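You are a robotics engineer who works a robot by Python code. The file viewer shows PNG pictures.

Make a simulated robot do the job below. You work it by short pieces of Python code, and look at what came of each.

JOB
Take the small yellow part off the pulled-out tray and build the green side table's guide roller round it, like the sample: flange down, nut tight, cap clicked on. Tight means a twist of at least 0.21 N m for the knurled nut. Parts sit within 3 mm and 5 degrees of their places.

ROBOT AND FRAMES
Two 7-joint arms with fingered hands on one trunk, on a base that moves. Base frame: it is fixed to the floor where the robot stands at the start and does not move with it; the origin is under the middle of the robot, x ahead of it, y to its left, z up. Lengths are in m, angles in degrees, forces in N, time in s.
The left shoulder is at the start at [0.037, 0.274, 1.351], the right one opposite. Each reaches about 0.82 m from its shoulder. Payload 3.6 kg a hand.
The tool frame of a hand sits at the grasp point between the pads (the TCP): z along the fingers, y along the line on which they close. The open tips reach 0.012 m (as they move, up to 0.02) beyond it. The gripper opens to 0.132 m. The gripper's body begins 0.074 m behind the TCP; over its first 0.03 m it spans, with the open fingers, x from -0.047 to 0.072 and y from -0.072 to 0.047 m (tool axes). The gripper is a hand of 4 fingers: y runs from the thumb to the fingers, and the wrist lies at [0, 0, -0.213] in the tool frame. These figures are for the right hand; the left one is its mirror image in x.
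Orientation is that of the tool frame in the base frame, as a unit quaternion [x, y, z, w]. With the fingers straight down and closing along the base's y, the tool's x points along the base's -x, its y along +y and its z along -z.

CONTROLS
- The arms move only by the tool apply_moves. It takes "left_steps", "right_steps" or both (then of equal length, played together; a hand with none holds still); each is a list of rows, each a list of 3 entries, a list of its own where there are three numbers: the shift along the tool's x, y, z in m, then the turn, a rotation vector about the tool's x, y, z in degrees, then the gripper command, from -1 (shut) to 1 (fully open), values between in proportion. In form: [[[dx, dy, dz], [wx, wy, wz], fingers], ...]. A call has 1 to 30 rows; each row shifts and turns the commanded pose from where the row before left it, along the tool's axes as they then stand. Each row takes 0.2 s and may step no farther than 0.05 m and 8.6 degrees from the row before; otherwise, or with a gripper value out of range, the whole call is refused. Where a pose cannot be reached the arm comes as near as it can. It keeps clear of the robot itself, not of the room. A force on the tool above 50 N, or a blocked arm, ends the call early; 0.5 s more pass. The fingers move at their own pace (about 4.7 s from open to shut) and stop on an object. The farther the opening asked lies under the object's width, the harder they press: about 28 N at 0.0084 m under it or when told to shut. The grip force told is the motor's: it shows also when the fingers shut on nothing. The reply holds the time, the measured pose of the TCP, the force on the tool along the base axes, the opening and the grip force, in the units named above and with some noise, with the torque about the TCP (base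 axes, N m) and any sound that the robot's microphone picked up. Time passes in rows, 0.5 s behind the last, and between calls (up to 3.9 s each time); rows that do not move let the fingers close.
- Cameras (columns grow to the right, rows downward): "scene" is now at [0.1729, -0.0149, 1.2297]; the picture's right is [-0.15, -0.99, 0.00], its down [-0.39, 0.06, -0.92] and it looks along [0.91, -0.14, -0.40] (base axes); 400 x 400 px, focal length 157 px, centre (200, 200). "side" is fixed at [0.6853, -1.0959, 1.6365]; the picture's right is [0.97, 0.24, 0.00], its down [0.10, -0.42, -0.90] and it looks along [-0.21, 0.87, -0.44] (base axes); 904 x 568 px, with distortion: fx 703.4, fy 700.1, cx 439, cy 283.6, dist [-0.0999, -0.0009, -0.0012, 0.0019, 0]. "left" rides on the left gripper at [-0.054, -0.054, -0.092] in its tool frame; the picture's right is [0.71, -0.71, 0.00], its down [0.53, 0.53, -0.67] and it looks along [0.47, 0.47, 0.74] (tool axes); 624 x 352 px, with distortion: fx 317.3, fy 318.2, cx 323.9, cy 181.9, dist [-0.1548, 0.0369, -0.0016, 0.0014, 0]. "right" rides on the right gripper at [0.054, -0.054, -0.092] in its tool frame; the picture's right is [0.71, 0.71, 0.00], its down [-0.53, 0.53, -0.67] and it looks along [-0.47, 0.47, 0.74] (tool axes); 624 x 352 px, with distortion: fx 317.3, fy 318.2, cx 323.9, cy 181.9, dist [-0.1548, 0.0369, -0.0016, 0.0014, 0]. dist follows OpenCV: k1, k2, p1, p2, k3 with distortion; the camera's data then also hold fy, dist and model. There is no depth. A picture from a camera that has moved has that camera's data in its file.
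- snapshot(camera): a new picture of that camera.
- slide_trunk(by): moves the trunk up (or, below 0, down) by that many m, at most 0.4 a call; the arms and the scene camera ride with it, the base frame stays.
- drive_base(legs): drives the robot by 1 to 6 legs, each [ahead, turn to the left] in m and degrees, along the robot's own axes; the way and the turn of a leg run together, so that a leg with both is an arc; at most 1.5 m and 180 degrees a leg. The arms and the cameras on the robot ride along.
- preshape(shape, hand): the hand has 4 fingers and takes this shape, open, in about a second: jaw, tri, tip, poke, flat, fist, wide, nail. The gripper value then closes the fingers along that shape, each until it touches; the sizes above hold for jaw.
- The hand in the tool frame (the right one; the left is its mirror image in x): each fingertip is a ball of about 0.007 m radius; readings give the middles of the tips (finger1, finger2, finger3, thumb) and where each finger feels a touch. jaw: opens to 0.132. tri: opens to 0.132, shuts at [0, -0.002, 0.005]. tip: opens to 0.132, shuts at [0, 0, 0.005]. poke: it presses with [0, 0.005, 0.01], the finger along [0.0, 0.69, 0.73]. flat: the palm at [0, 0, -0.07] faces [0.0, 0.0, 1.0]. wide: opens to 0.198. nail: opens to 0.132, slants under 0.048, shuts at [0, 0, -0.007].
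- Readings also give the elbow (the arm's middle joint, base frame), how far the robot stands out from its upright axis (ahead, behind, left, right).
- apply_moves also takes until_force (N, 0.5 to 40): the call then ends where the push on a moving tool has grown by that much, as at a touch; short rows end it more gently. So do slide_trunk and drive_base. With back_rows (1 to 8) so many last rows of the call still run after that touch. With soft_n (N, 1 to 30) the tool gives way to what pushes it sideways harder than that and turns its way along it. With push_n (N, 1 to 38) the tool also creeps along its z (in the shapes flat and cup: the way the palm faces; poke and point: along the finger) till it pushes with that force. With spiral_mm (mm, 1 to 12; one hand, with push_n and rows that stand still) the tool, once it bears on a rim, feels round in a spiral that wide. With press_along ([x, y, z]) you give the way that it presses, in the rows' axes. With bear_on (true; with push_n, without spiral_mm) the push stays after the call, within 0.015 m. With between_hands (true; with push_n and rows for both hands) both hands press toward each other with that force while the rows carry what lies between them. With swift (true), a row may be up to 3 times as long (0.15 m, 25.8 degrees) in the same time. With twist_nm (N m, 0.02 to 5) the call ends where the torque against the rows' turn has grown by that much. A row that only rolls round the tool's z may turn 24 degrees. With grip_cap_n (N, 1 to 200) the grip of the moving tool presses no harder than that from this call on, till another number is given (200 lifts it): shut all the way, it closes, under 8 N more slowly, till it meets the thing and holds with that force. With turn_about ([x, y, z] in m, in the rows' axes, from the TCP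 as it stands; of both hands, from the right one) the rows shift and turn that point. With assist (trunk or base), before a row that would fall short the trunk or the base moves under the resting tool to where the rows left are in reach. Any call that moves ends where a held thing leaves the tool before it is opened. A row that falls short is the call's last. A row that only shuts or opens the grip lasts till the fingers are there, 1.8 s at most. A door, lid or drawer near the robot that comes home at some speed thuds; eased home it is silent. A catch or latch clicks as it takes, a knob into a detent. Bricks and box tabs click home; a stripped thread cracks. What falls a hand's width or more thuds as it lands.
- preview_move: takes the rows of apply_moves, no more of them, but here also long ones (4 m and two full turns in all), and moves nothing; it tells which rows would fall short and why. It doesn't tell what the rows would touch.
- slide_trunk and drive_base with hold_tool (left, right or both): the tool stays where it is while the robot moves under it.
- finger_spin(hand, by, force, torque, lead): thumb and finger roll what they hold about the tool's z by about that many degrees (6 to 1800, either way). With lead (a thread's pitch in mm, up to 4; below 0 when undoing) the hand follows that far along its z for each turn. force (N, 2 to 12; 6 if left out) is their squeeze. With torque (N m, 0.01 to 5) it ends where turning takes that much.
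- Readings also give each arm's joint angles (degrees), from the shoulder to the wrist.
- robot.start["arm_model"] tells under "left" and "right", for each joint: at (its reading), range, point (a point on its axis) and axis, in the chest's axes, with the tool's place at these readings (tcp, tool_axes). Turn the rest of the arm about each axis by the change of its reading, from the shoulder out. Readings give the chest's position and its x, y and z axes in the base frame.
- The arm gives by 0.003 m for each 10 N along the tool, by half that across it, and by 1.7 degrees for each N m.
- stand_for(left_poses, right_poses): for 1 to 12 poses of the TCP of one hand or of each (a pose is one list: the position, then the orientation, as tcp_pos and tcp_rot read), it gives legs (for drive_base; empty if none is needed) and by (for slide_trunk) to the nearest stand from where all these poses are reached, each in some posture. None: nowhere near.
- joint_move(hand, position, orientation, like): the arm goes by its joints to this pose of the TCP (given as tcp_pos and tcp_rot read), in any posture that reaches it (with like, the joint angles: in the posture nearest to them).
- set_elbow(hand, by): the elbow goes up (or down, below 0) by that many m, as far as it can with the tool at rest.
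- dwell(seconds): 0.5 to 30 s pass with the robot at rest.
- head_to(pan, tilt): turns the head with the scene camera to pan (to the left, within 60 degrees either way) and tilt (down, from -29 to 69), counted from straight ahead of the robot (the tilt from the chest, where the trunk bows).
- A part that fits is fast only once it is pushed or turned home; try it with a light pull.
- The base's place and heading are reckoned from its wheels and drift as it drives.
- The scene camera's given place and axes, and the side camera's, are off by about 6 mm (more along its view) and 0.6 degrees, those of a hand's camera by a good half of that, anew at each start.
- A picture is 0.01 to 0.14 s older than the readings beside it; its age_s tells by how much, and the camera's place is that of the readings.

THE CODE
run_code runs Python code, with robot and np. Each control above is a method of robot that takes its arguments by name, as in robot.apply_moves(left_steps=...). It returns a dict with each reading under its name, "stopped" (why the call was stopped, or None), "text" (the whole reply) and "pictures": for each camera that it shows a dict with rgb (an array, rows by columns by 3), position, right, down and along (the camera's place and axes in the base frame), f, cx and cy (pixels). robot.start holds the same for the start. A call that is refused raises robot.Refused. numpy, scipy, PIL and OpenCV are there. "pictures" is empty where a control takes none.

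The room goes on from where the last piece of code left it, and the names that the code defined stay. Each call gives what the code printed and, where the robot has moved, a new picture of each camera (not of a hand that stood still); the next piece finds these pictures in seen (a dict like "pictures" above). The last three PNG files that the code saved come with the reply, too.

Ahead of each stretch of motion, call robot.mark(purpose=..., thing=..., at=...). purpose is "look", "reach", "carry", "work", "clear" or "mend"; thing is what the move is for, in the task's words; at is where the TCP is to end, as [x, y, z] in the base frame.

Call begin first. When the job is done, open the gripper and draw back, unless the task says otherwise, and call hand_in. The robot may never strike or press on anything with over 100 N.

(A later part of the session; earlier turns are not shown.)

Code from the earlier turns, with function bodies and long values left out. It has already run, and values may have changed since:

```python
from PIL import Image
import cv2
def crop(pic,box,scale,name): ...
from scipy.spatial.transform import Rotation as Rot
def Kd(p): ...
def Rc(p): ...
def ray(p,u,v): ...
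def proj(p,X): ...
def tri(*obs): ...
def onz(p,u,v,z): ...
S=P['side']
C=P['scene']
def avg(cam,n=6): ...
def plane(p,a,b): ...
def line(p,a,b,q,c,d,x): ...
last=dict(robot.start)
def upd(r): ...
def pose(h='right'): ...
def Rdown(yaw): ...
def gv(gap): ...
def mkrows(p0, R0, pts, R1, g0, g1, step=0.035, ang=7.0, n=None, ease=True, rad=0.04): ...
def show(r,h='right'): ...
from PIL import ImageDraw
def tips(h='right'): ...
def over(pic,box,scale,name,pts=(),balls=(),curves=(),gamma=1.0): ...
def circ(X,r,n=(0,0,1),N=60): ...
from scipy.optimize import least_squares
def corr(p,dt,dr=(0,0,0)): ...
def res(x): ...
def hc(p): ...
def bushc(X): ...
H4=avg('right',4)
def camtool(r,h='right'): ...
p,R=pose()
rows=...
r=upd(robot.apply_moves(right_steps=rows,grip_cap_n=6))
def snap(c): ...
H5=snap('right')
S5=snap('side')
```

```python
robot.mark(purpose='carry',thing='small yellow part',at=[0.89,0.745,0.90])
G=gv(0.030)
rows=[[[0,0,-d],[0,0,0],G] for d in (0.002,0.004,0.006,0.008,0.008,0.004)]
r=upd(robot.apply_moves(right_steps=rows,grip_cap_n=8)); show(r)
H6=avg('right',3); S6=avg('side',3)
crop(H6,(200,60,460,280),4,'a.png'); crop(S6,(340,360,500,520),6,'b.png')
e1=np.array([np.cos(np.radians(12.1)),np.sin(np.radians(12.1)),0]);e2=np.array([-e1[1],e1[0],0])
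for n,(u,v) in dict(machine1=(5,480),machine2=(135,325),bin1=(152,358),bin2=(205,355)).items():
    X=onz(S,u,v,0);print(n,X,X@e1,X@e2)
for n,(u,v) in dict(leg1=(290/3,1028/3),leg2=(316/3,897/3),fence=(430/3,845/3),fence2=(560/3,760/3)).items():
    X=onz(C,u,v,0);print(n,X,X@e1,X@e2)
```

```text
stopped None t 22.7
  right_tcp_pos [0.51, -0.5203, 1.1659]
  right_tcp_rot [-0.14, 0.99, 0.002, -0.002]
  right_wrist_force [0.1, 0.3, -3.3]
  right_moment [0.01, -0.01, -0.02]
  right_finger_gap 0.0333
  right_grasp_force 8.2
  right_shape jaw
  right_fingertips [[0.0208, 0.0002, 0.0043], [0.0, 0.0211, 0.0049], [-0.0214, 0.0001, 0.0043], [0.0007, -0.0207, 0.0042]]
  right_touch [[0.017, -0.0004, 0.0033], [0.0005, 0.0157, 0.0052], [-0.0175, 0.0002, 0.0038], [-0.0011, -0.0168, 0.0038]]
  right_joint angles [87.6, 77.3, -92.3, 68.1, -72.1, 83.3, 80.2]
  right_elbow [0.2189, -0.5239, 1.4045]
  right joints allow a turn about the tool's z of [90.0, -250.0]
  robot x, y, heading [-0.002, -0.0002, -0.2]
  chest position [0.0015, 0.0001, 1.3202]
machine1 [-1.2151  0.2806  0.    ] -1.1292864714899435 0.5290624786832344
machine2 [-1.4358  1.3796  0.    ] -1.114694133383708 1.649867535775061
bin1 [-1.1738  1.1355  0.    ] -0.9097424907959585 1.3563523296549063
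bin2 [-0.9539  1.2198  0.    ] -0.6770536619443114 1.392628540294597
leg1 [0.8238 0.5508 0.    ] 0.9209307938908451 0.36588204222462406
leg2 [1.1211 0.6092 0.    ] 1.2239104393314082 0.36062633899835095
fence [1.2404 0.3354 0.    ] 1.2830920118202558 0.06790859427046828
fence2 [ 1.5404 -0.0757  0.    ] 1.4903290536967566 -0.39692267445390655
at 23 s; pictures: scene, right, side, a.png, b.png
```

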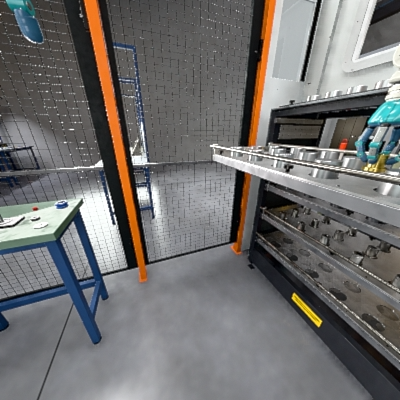

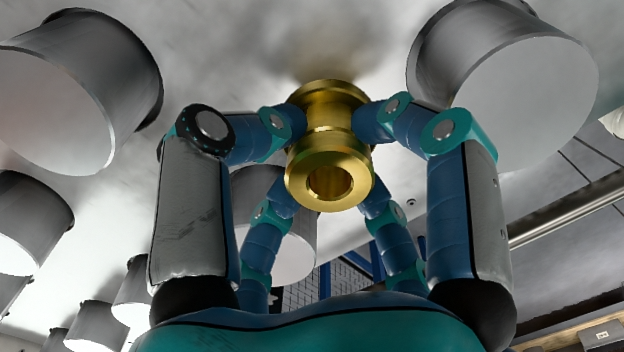

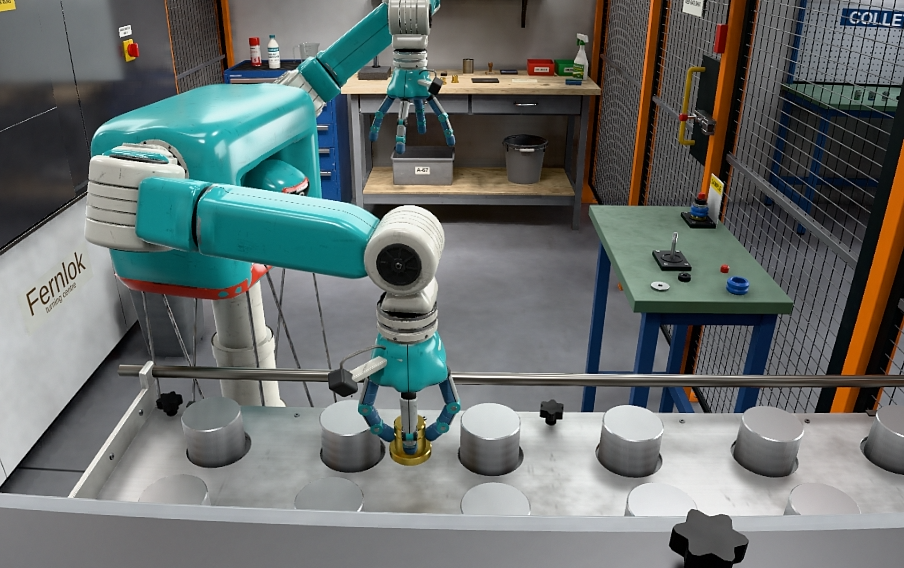

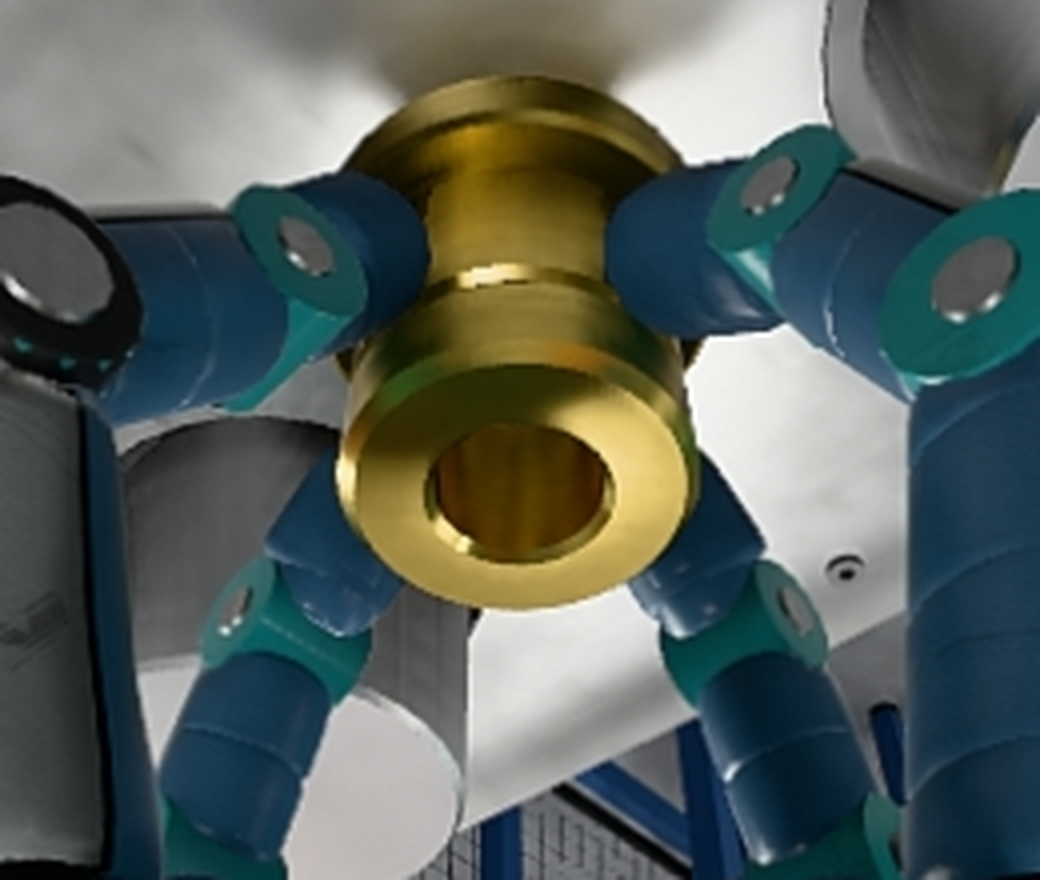

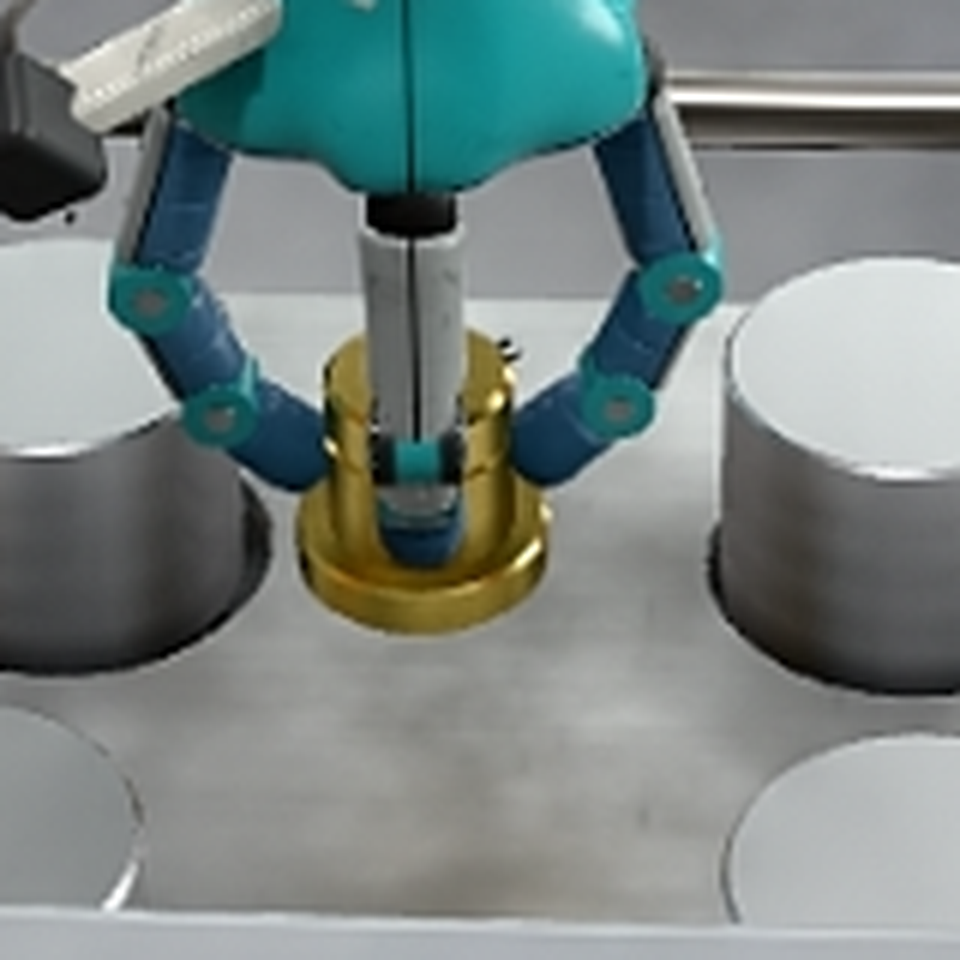

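```python
p0,R0=pose()
rows=mkrows(p0,R0,[[0.51,-0.52,1.25],[0.42,-0.20,1.25]],Rdown(0),G,G,step=0.03,rad=0.06)
print(len(rows),robot.preview_move(right_steps=rows)['text'])
def longrows(p0,R0,L):
    out=[]
    for p,R in L:
        p=np.array(p);out.append([R0.inv().apply(p-p0).tolist(),np.degrees((R0.inv()*R).as_rotvec()).tolist(),G]);p0,R0=p,R
    return out
dz=0.2
L=[([0.42,-0.2,1.25],Rdown(0))]+[([x,y,z+dz],Rdown(0)) for x,y,z in [(0.442,-0.12,1.0),(0.442,-0.12,0.89),(0.561,-0.291,0.99),(0.561,-0.291,0.87),(0.372,-0.27,0.86),(0.446,-0.224,0.86),(0.572,-0.17,0.86),(0.572,-0.17,0.98),(0.60,-0.17,0.86)]]
print(robot.preview_move(right_steps=longrows(p0,R0,L))['text'])
q=Rdown(12).as_quat().tolist()
print(robot.stand_for(right_poses=[[0.89,0.745,0.89]+q,[0.89,0.745,1.0]+q,[1.043,0.60,0.87]+q,[0.854,0.582,0.86]+q,[1.028,0.722,0.865]+q]))
def sim(legs,x=-0.002,y=0,h=-0.2):
    for a,t in legs:
        for i in range(200):
            h+=t/400;x+=a/200*np.cos(np.radians(h));y+=a/200*np.sin(np.radians(h));h+=t/400
    return np.array([x,y,h])
tg=0.585*e1+0.66*e2
f=lambda v:[[0.2,v[0]],[v[1],0],[0.2,12.3-v[0]]]
s=least_squares(lambda v:sim(f(v))[:2]-tg[:2],[70,.6]);legs=[[float(round(a,3)),float(round(b,1))] for a,b in f(s.x)];print(tg,legs,sim(legs))
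```

```text
18 every row is in reach
right fingertips at the last pose, as now bent (base frame): [[0.4, -0.199, 1.244], [0.421, -0.178, 1.243], [0.442, -0.199, 1.244], [0.421, -0.22, 1.244]]
every row is in reach
right fingertips at the last pose, as now bent (base frame): [[0.58, -0.169, 1.055], [0.601, -0.148, 1.054], [0.622, -0.169, 1.055], [0.601, -0.19, 1.055]]
{'stopped': None, 'text': 'legs: [[0.0, 51.3], [0.9605, 0.0], [0.0, -36.3]]\nby: 0.0', 'legs': [[0.0, 51.3], [0.9605, 0.0], [0.0, -36.3]], 'by': 0.0, 'pictures': {}}
[0.4337 0.768  0.    ] [[0.2, 74.5], [0.546, 0.0], [0.2, -62.2]] [ 0.4331  0.7681 12.1   ]
at 23 s; pictures: scene, side
```

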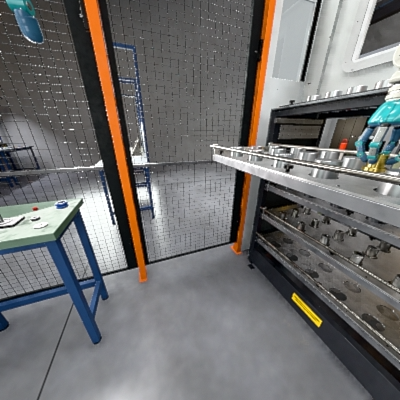

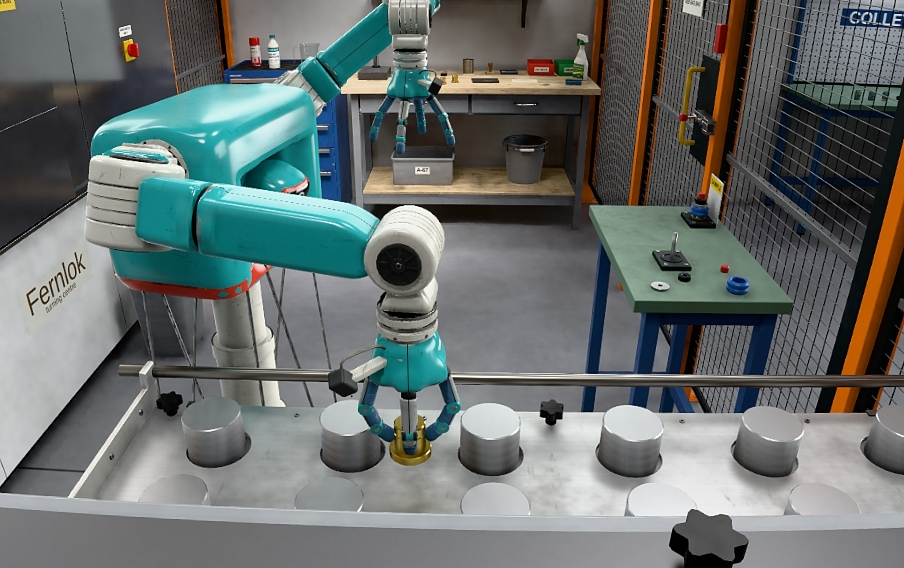

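```python
tg=0.575*e1+0.66*e2
s=least_squares(lambda v:sim(f(v))[:2]-tg[:2],[70,.6]);legs=[[float(round(a,3)),float(round(b,1))] for a,b in f(s.x)]
robot.mark(purpose='carry',thing='small yellow part',at=[0.89,0.745,0.90])
r=upd(robot.apply_moves(right_steps=rows)); show(r)
if r['stopped'] is None and r['right_finger_gap']>0.03:
    r=upd(robot.drive_base(legs=legs)); print(r['text'])
H7=avg('right',3); S7=avg('side',3); C7=avg('scene',3)
crop(H7,(0,0,624,352),2,'a.png'); crop(C7,(0,130,400,400),3,'b.png')
```

```text
stopped None t 26.6
  right_tcp_pos [0.4205, -0.1986, 1.2483]
  right_tcp_rot [-0.001, 1.0, -0.001, 0.0]
  right_wrist_force [0.4, -0.1, -4.1]
  right_moment [0.01, -0.03, 0.02]
  right_finger_gap 0.0333
  right_grasp_force 8.0
  right_shape jaw
  right_fingertips [[0.0208, 0.0002, 0.0043], [0.0, 0.0211, 0.0049], [-0.0214, 0.0001, 0.0043], [0.0007, -0.0207, 0.0042]]
  right_touch [[0.0168, 0.0, 0.0041], [-0.0002, 0.0166, 0.0052], [-0.0169, -0.0005, 0.0035], [-0.0003, -0.0169, 0.0038]]
  right_joint angles [108.4, 62.4, -88.5, 106.7, -65.7, 84.7, 153.4]
  right_elbow [0.2643, -0.4448, 1.4802]
  right joints allow a turn about the tool's z of [20.0, -330.0]
  robot x, y, heading [-0.002, -0.0002, -0.2]
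  chest position [0.0015, 0.0003, 1.32]
t: 36.5
left_tcp_pos: [0.7338, 0.9679, 1.3204]
left_tcp_rot: [-0.106, 0.994, 0.0, -0.002]
left_wrist_force: [0.9, -0.2, -0.7]
left_moment: [0.0, 0.02, 0.01]
left_finger_gap: 0.1321
left_grasp_force: 0.1
left_shape: jaw
left_fingertips: [[-0.0724, -0.0009, 0.0051], [0.0003, 0.0725, 0.0049], [0.0729, 0.0003, 0.0049], [0.0002, -0.0729, 0.0048]]
left_joint angles: [122.0, 55.7, -84.0, 112.2, -52.9, 86.4, -10.5]
left_elbow: [0.6017, 1.2227, 1.5376]
right_tcp_pos: [0.8842, 0.6758, 1.2476]
right_tcp_rot: [-0.105, 0.994, -0.003, 0.002]
right_wrist_force: [-0.4, -0.2, -3.4]
right_moment: [0.01, -0.02, -0.03]
right_finger_gap: 0.0334
right_grasp_force: 8.0
right_shape: jaw
right_fingertips: [[0.0208, 0.0002, 0.0043], [0.0, 0.0211, 0.0049], [-0.0214, 0.0001, 0.0043], [0.0007, -0.0207, 0.0042]]
right_touch: [[0.0172, 0.0003, 0.0044], [-0.0001, 0.0166, 0.0053], [-0.0177, -0.0001, 0.0038], [-0.0002, -0.0167, 0.0039]]
right_joint angles: [108.5, 62.6, -88.6, 107.2, -65.9, 84.6, 154.0]
right_elbow: [0.785, 0.4032, 1.4786]
trunk travel left (down, up): [-0.597, 0.079]
robot x, y, heading: [0.4359, 0.7807, 12.0]
stands out: [0.477, 0.261, 0.458, 0.515]
chest position: [0.4331, 0.7826, 1.3193]
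chest axes: [[0.9773, 0.2119, -0.0026], [-0.2119, 0.9773, 0.0002], [0.0025, 0.0004, 1.0]]
head pan, tilt: [-8.7, 23.3]
at 36 s; pictures: scene, right, left, side, a.png, b.png
```

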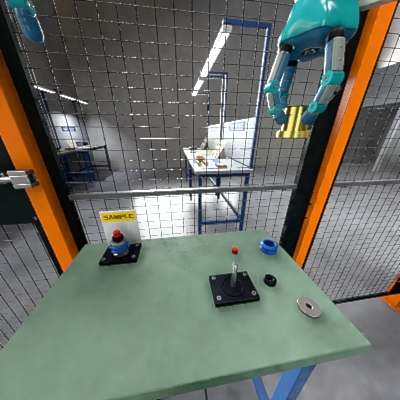

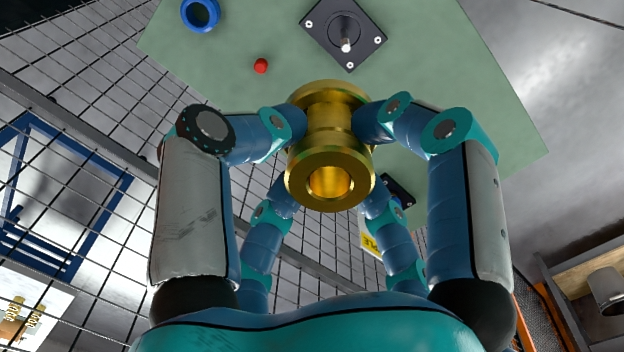

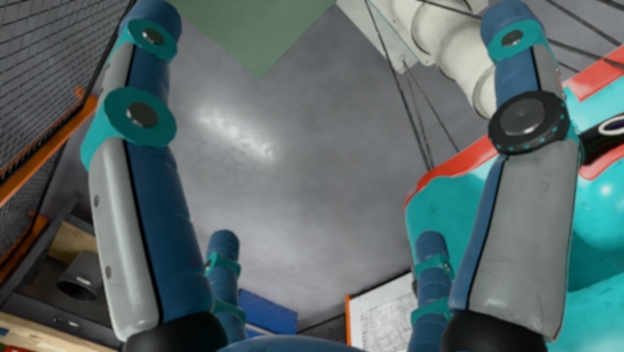

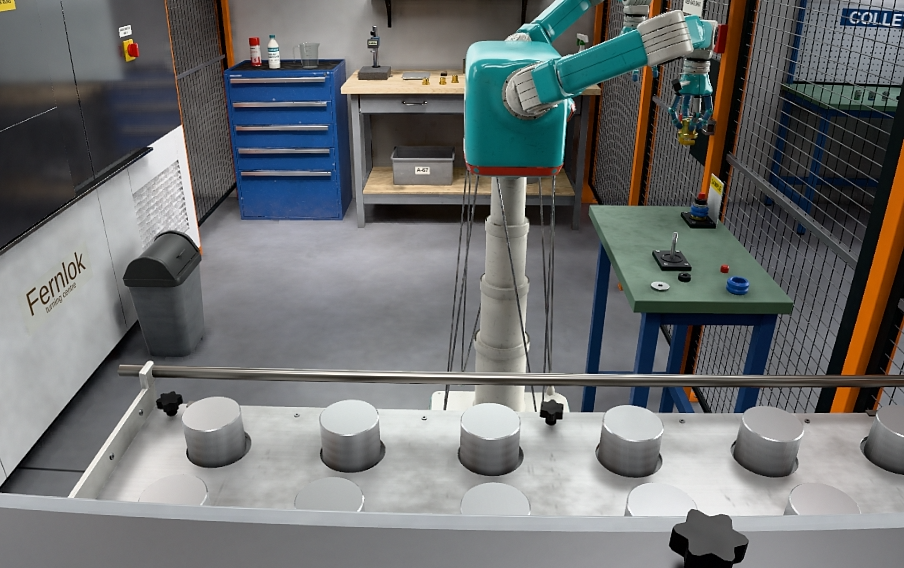

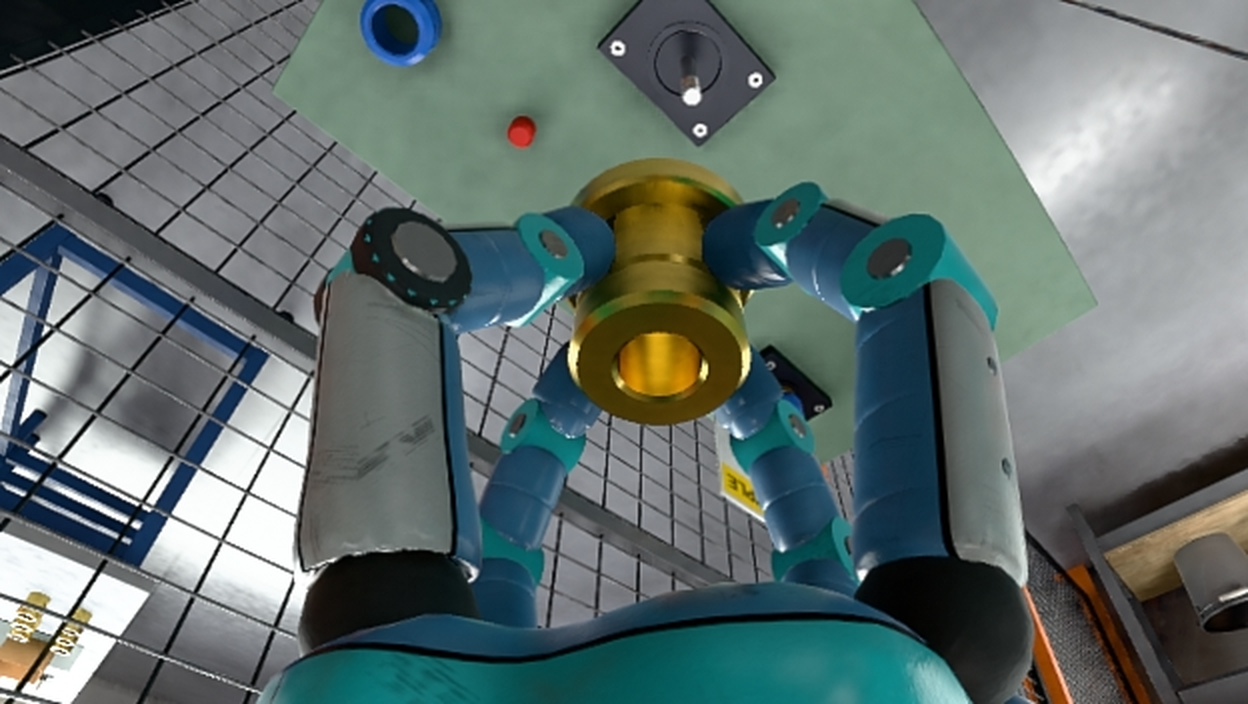

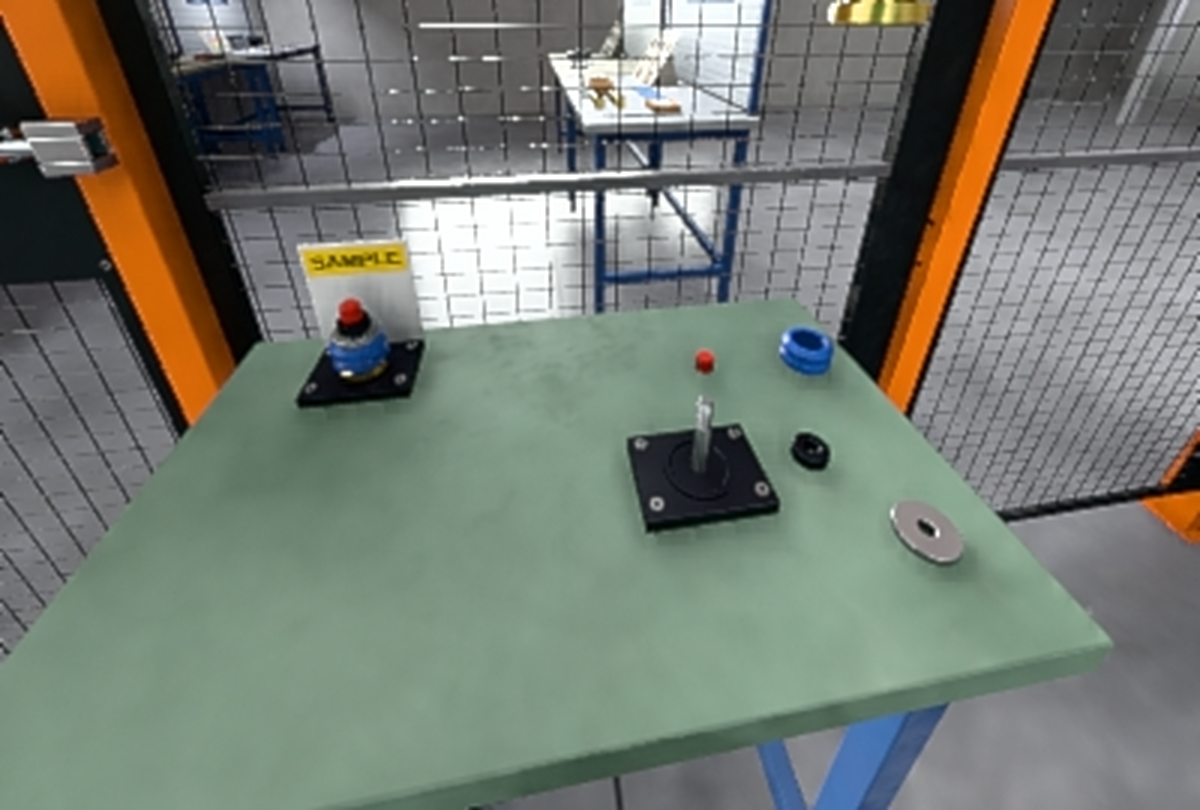

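```python
log={}
def rec(name,cams=('right','scene','side')):
    d={c:avg(c,3) for c in cams}; d['r']=dict(last); log[name]=d; return d
log['7']=dict(right=H7,scene=C7,side=S7,r=dict(last))
HC=np.array([-0.0019,0.001,0,0,0,0])
print('post top',tri((hc(H7),692/2-.5,96/2-.5),(C7,705/3-.5,130+400/3-.5)))
print('screw',tri((hc(H7),700/2-.5,131/2-.5),(C7,640/3-.5,130+443/3-.5)))
print('cap',tri((hc(H7),521/2-.5,131/2-.5),(C7,705/3-.5,130+361/3-.5)))
print('corner',tri((hc(H7),274/2-.5,92/2-.5),(C7,790/3-.5,130+299/3-.5)))
r=upd(robot.slide_trunk(by=-0.19)); show(r)
d=rec('8')
crop(d['right'],(0,0,624,352),2,'a.png'); crop(d['scene'],(70,100,400,330),3.6,'b.png')
```

```text
post top (array([0.8971, 0.7388, 0.9387]), [0.0001, 0.0001])
screw (array([0.9155, 0.7885, 0.8656]), [0.0001, 0.0001])
cap (array([1.0327, 0.7132, 0.8622]), [0.0003, 0.0003])
corner (array([1.181 , 0.5724, 0.8518]), [0.0005, 0.0005])
stopped None t 39.4
  right_tcp_pos [0.8842, 0.6759, 1.0589]
  right_tcp_rot [-0.104, 0.995, -0.003, 0.002]
  right_wrist_force [-0.1, -0.2, -2.3]
  right_moment [0.01, -0.01, -0.02]
  right_finger_gap 0.0334
  right_grasp_force 8.0
  right_shape jaw
  right_fingertips [[0.0208, 0.0002, 0.0043], [-0.0003, 0.0213, 0.0039], [-0.0214, 0.0001, 0.0043], [0.0007, -0.0207, 0.0042]]
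  right_touch [[0.0172, -0.0002, 0.0046], [-0.0001, 0.017, 0.0041], [-0.017, 0.0001, 0.0043], [0.0008, -0.0174, 0.0042]]
  right_joint angles [98.4, 62.3, -72.0, 108.7, -71.6, 93.9, 158.7]
  right_elbow [0.8079, 0.4011, 1.2434]
  robot x, y, heading [0.4359, 0.7808, 12.0]
  chest position [0.4398, 0.7848, 1.1289]
at 39 s; pictures: scene, right, left, side, a.png, b.png
```

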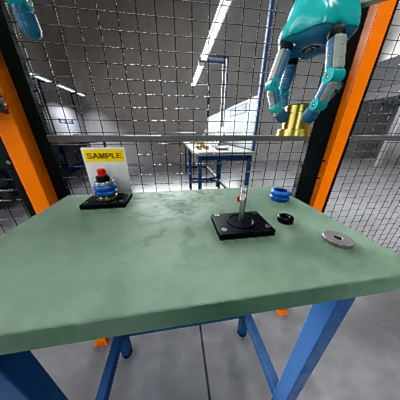

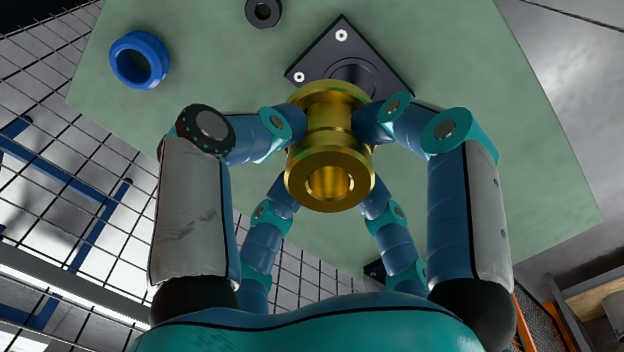

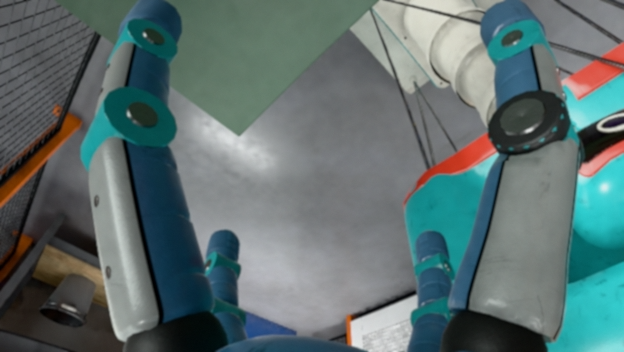

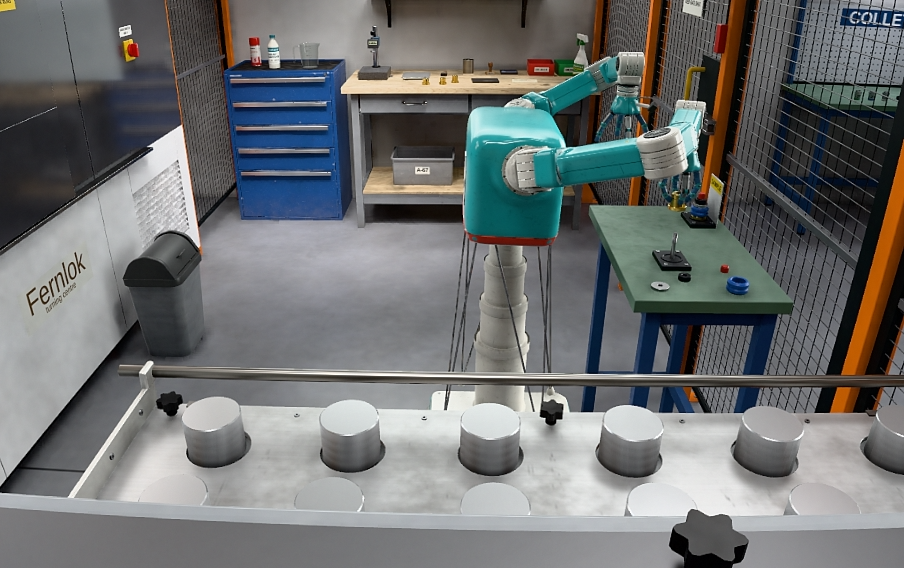

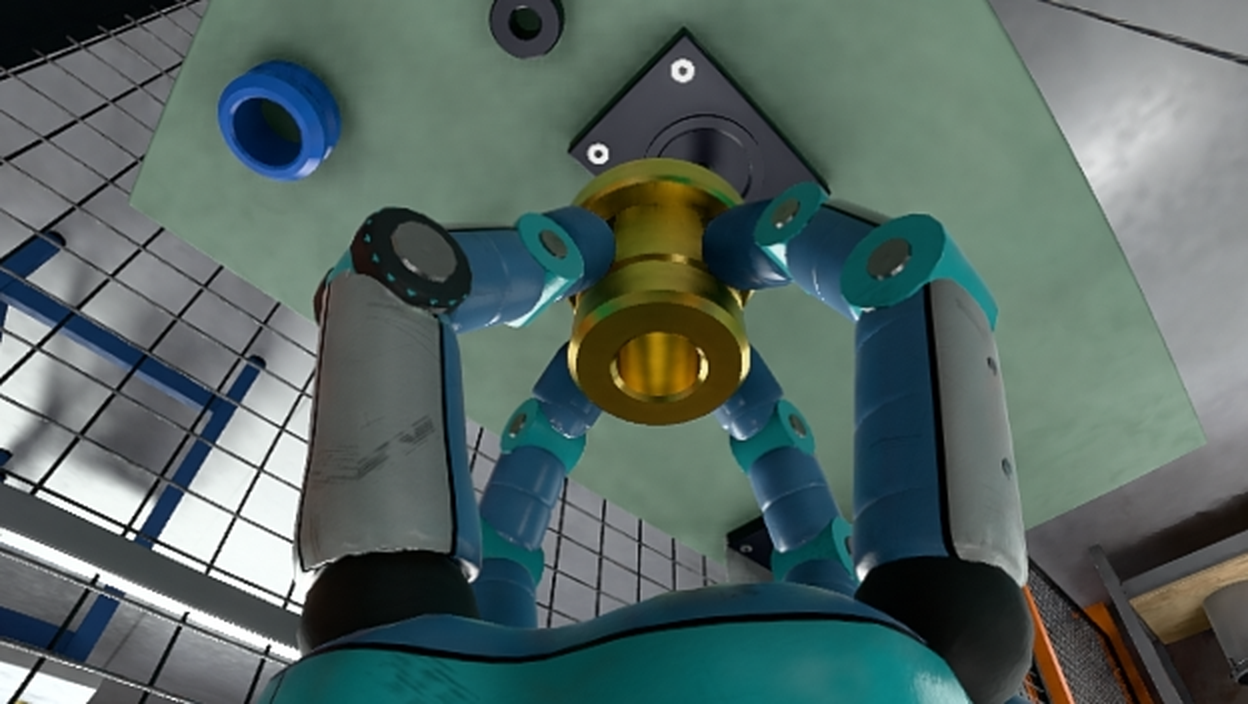

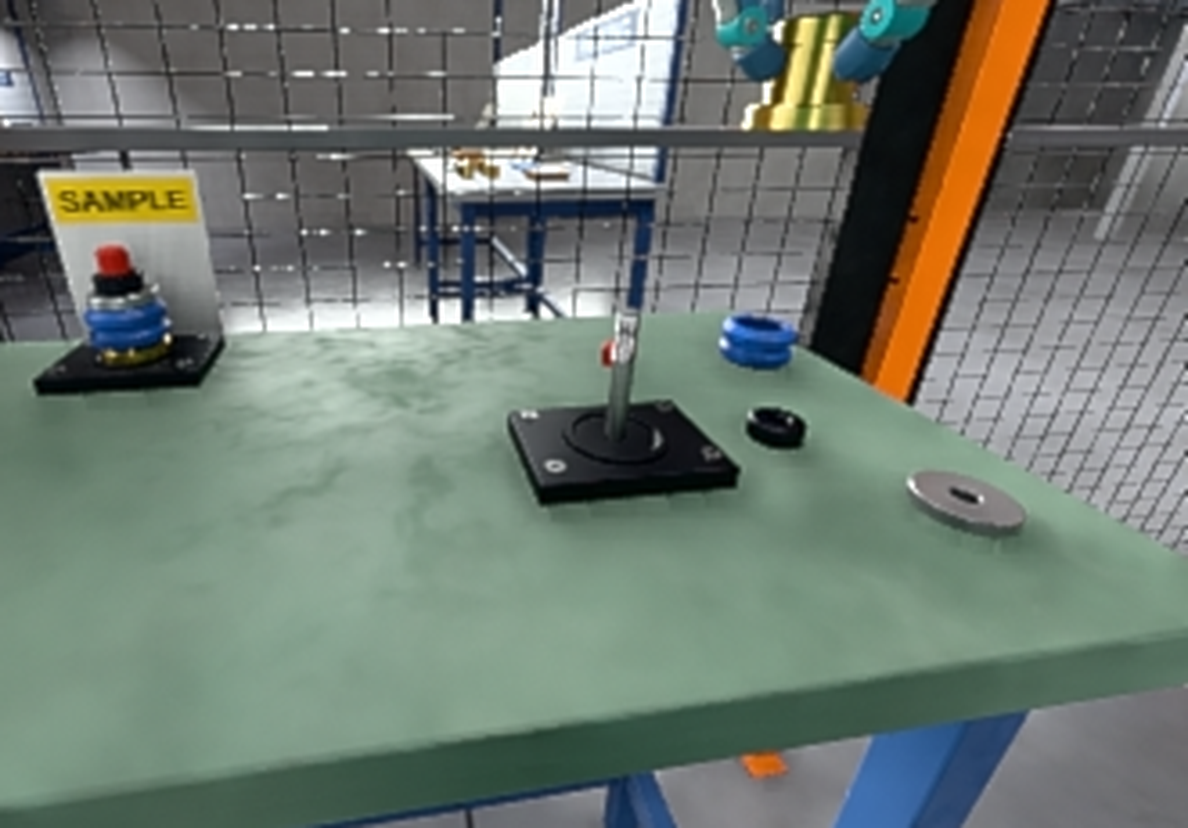

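```python
robot.mark(purpose='carry',thing='small yellow part',at=[0.897,0.739,0.893])
p0,R0=pose()
rows=mkrows(p0,R0,[[0.897,0.739,1.04]],Rdown(35),G,G,step=0.018,ang=5)
r=upd(robot.apply_moves(right_steps=rows)); show(r)
d=rec('9')
crop(d['right'],(200,0,460,220),4,'a.png'); crop(d['scene'],(190,90,320,250),6,'b.png')
```

```text
stopped None t 41.1
  right_tcp_pos [0.8968, 0.739, 1.0393]
  right_tcp_rot [-0.3, 0.954, 0.001, 0.0]
  right_wrist_force [0.0, -0.3, -2.3]
  right_moment [0.0, -0.03, -0.04]
  right_finger_gap 0.0336
  right_grasp_force 7.6
  right_shape jaw
  right_fingertips [[0.0208, 0.0002, 0.0043], [-0.0003, 0.0213, 0.0039], [-0.0214, 0.0001, 0.0043], [0.0007, -0.0207, 0.0042]]
  right_touch [[0.0167, 0.0002, 0.0049], [-0.0002, 0.0167, 0.0046], [-0.0175, 0.0004, 0.005], [0.0003, -0.0167, 0.0038]]
  right_joint angles [97.7, 50.2, -72.1, 99.6, -75.4, 93.5, 138.0]
  right_elbow [0.8321, 0.455, 1.2306]
  right joints allow a turn about the tool's z of [30.0, -310.0]
  robot x, y, heading [0.4359, 0.7808, 12.0]
  chest position [0.4401, 0.7851, 1.1288]
at 41 s; pictures: scene, right, side, a.png, b.png
```

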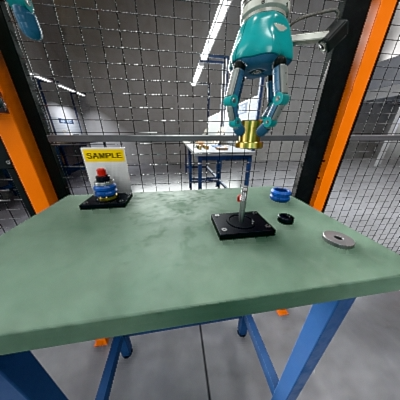

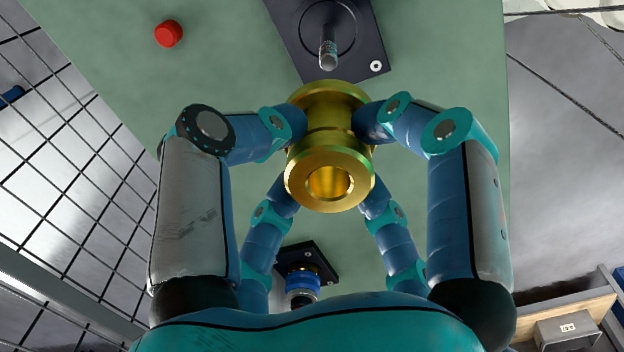

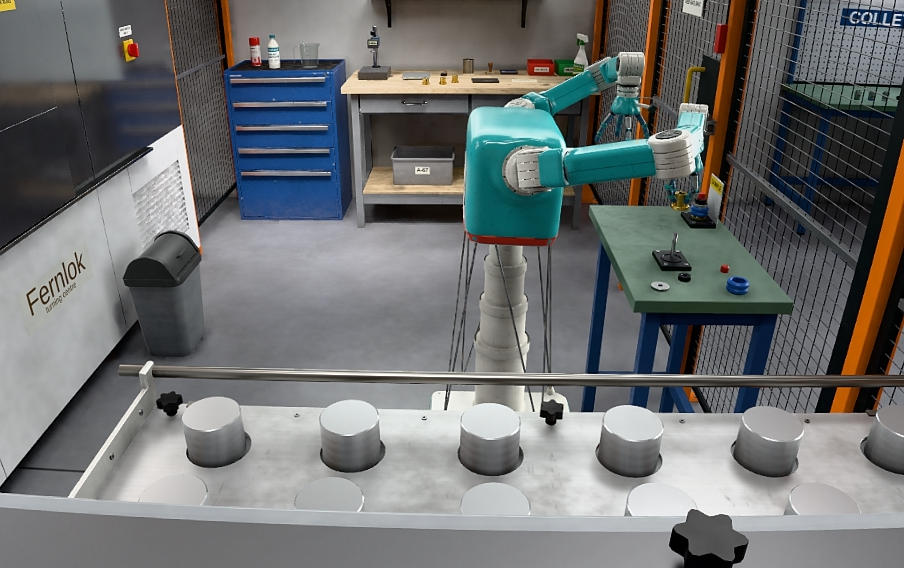

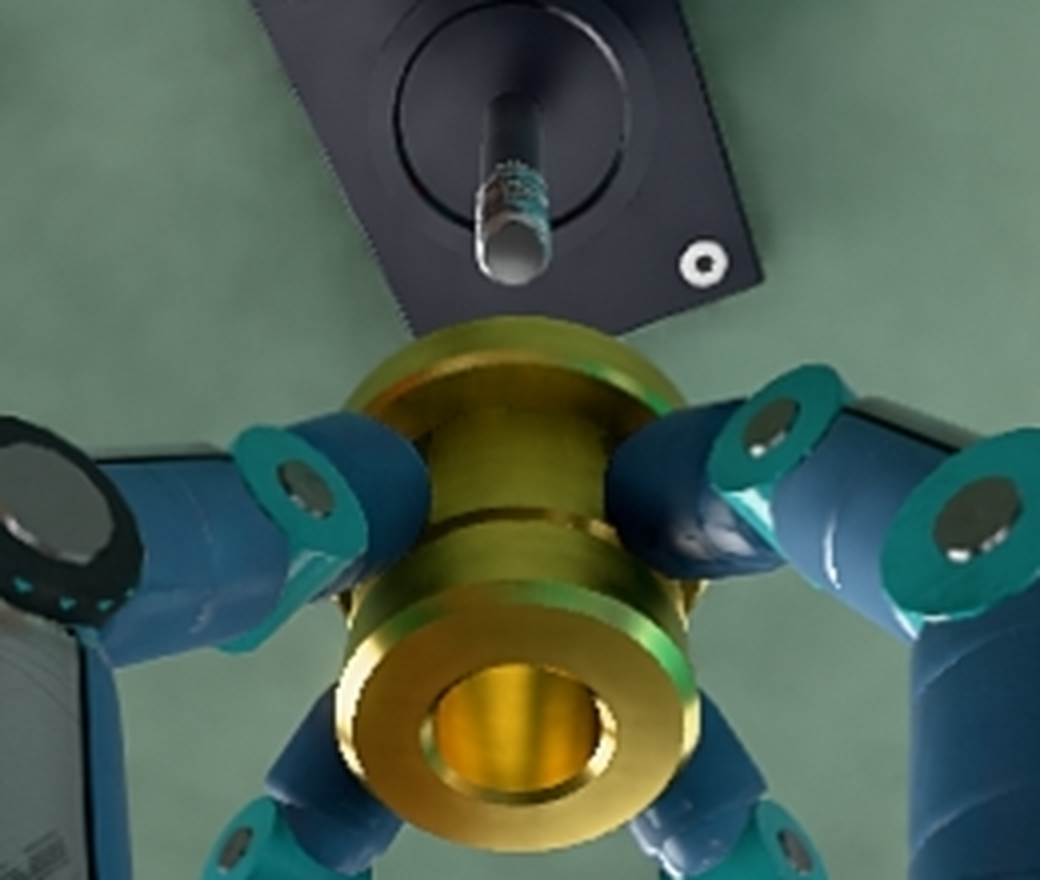

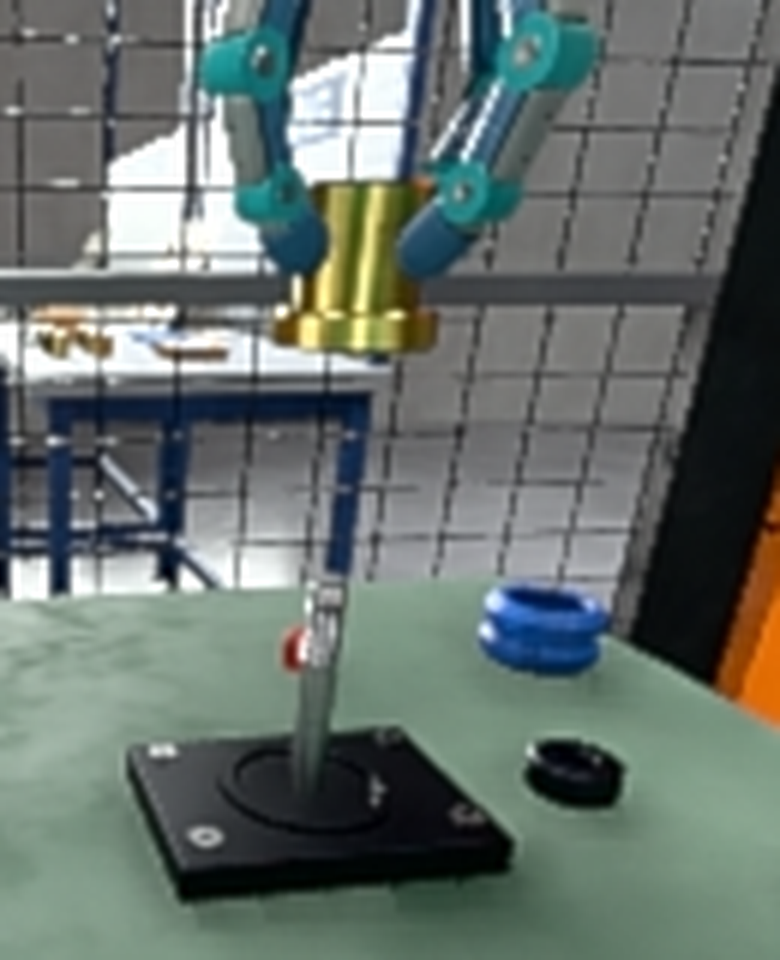

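```python
def sheet(items,name,cols=3,size=400):
    rowsn=(len(items)+cols-1)//cols
    im=Image.new('RGB',(cols*size,rowsn*size));d=ImageDraw.Draw(im)
    for i,it in enumerate(items):
        pic,u,v,h=it[:4];gam=it[4] if len(it)>4 else 1
        s=size/(2*h)
        M=np.array([[s,0,size/2-.5-s*u],[0,s,size/2-.5-s*v]])
        a=cv2.warpAffine(pic['rgb'],M,(size,size),flags=cv2.INTER_CUBIC)
        a=(255*(a/255.)**gam).astype(np.uint8)
        t=Image.fromarray(a);dd=ImageDraw.Draw(t)
        c=size/2
        for k in (-1,1):
            dd.line([c+k*4,c,c+k*14,c],fill=(0,255,0));dd.line([c,c+k*4,c,c+k*14],fill=(0,255,0))
        if len(it)>5:
            for cu in it[5]:
                dd.line([tuple(M@np.r_[q,1]) for q in proj(pic,cu)],fill=(255,0,255))
        dd.text((4,4),f'{i}: {u:.1f},{v:.1f} x{s:.1f}',fill=(255,255,0))
        im.paste(t,((i%cols)*size,(i//cols)*size))
    im.save(name)
H8=log['8']['right'];H9=log['9']['right'];C8=log['8']['scene'];C9=log['9']['scene']
def cen(pic,u,v,h,thr=150):
    a=pic['rgb'].astype(float).min(2);x0,y0=int(round(u))-h,int(round(v))-h
    w=a[y0:y0+2*h+1,x0:x0+2*h+1]
    w=cv2.resize(w,None,fx=8,fy=8,interpolation=cv2.INTER_CUBIC)
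    m=(w>thr).astype(np.uint8);c=max(cv2.findContours(m,cv2.RETR_EXTERNAL,cv2.CHAIN_APPROX_NONE)[0],key=cv2.contourArea)
    M=cv2.moments(c);return (round((M['m10']/M['m00']+.5)/8-.5+x0,2),round((M['m01']/M['m00']+.5)/8-.5+y0,2))
F={}
F['H7']=dict(B=cen(H7,308.5,23.5,6),C=cen(H7,349.5,65,6),D=cen(H7,377,39.5,6),top=(345.7,47.6),cap=(260,66.3),rol=(197.5,15.3),k1=(136.3,45.3),k2=(548.7,151.5))
F['H8']=dict(A=cen(H8,341,35,8),B=cen(H8,298.5,76.5,8),rol=(132.5,66),k1=(65,101.5),k2=(603,221.3),nut=(262,10.5))
F['H9']=dict(D=cen(H9,375.3,65.3,8),top=(327.8,62),cap=(165.3,35),ring=(327.8,29))
print(F)
sheet([(globals()[k],*uv,20 if n not in('rol',) else 35) for k in F for n,uv in F[k].items() if n not in 'ABCD'],'a.png',cols=4,size=320)
F['C7']=dict(A=(253.5,292.7),B=(244.3,274),C=(213,277.3),D=(218.5,297.5),top=(234.5,263),cap=(234.5,248.5),rol=(269,243),nut=(269.8,277.5),wash=(308.7,306),k1=(263,229),k3=(370.5,344))
F['C9']=dict(A=(267.2,225.3),B=(254,212.2),C=(216.5,214.7),D=(223.5,229),top=(244,186.5),rol=(280.5,189.7),nut=(285.5,215.5),wash=(337.5,237),ring=(240.5,221.3))
sheet([(globals()[k],*uv,12 if n!='wash' else 20,0.7) for k in ('C7',) for n,uv in F[k].items()],'b.png',cols=4,size=320)
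sheet([(globals()[k],*uv,12 if n not in('wash','ring') else 20,0.7) for k in ('C9',) for n,uv in F[k].items()],'c.png',cols=4,size=320)
```

```text
{'H7': {'B': (308.47, 23.74), 'C': (349.62, 64.67), 'D': (377.26, 39.6), 'top': (345.7, 47.6), 'cap': (260, 66.3), 'rol': (197.5, 15.3), 'k1': (136.3, 45.3), 'k2': (548.7, 151.5)}, 'H8': {'A': (340.88, 34.9), 'B': (298.71, 76.55), 'rol': (132.5, 66), 'k1': (65, 101.5), 'k2': (603, 221.3), 'nut': (262, 10.5)}, 'H9': {'D': (375.4, 65.45), 'top': (327.8, 62), 'cap': (165.3, 35), 'ring': (327.8, 29)}}
at 41 s; pictures: a.png, b.png, c.png
```

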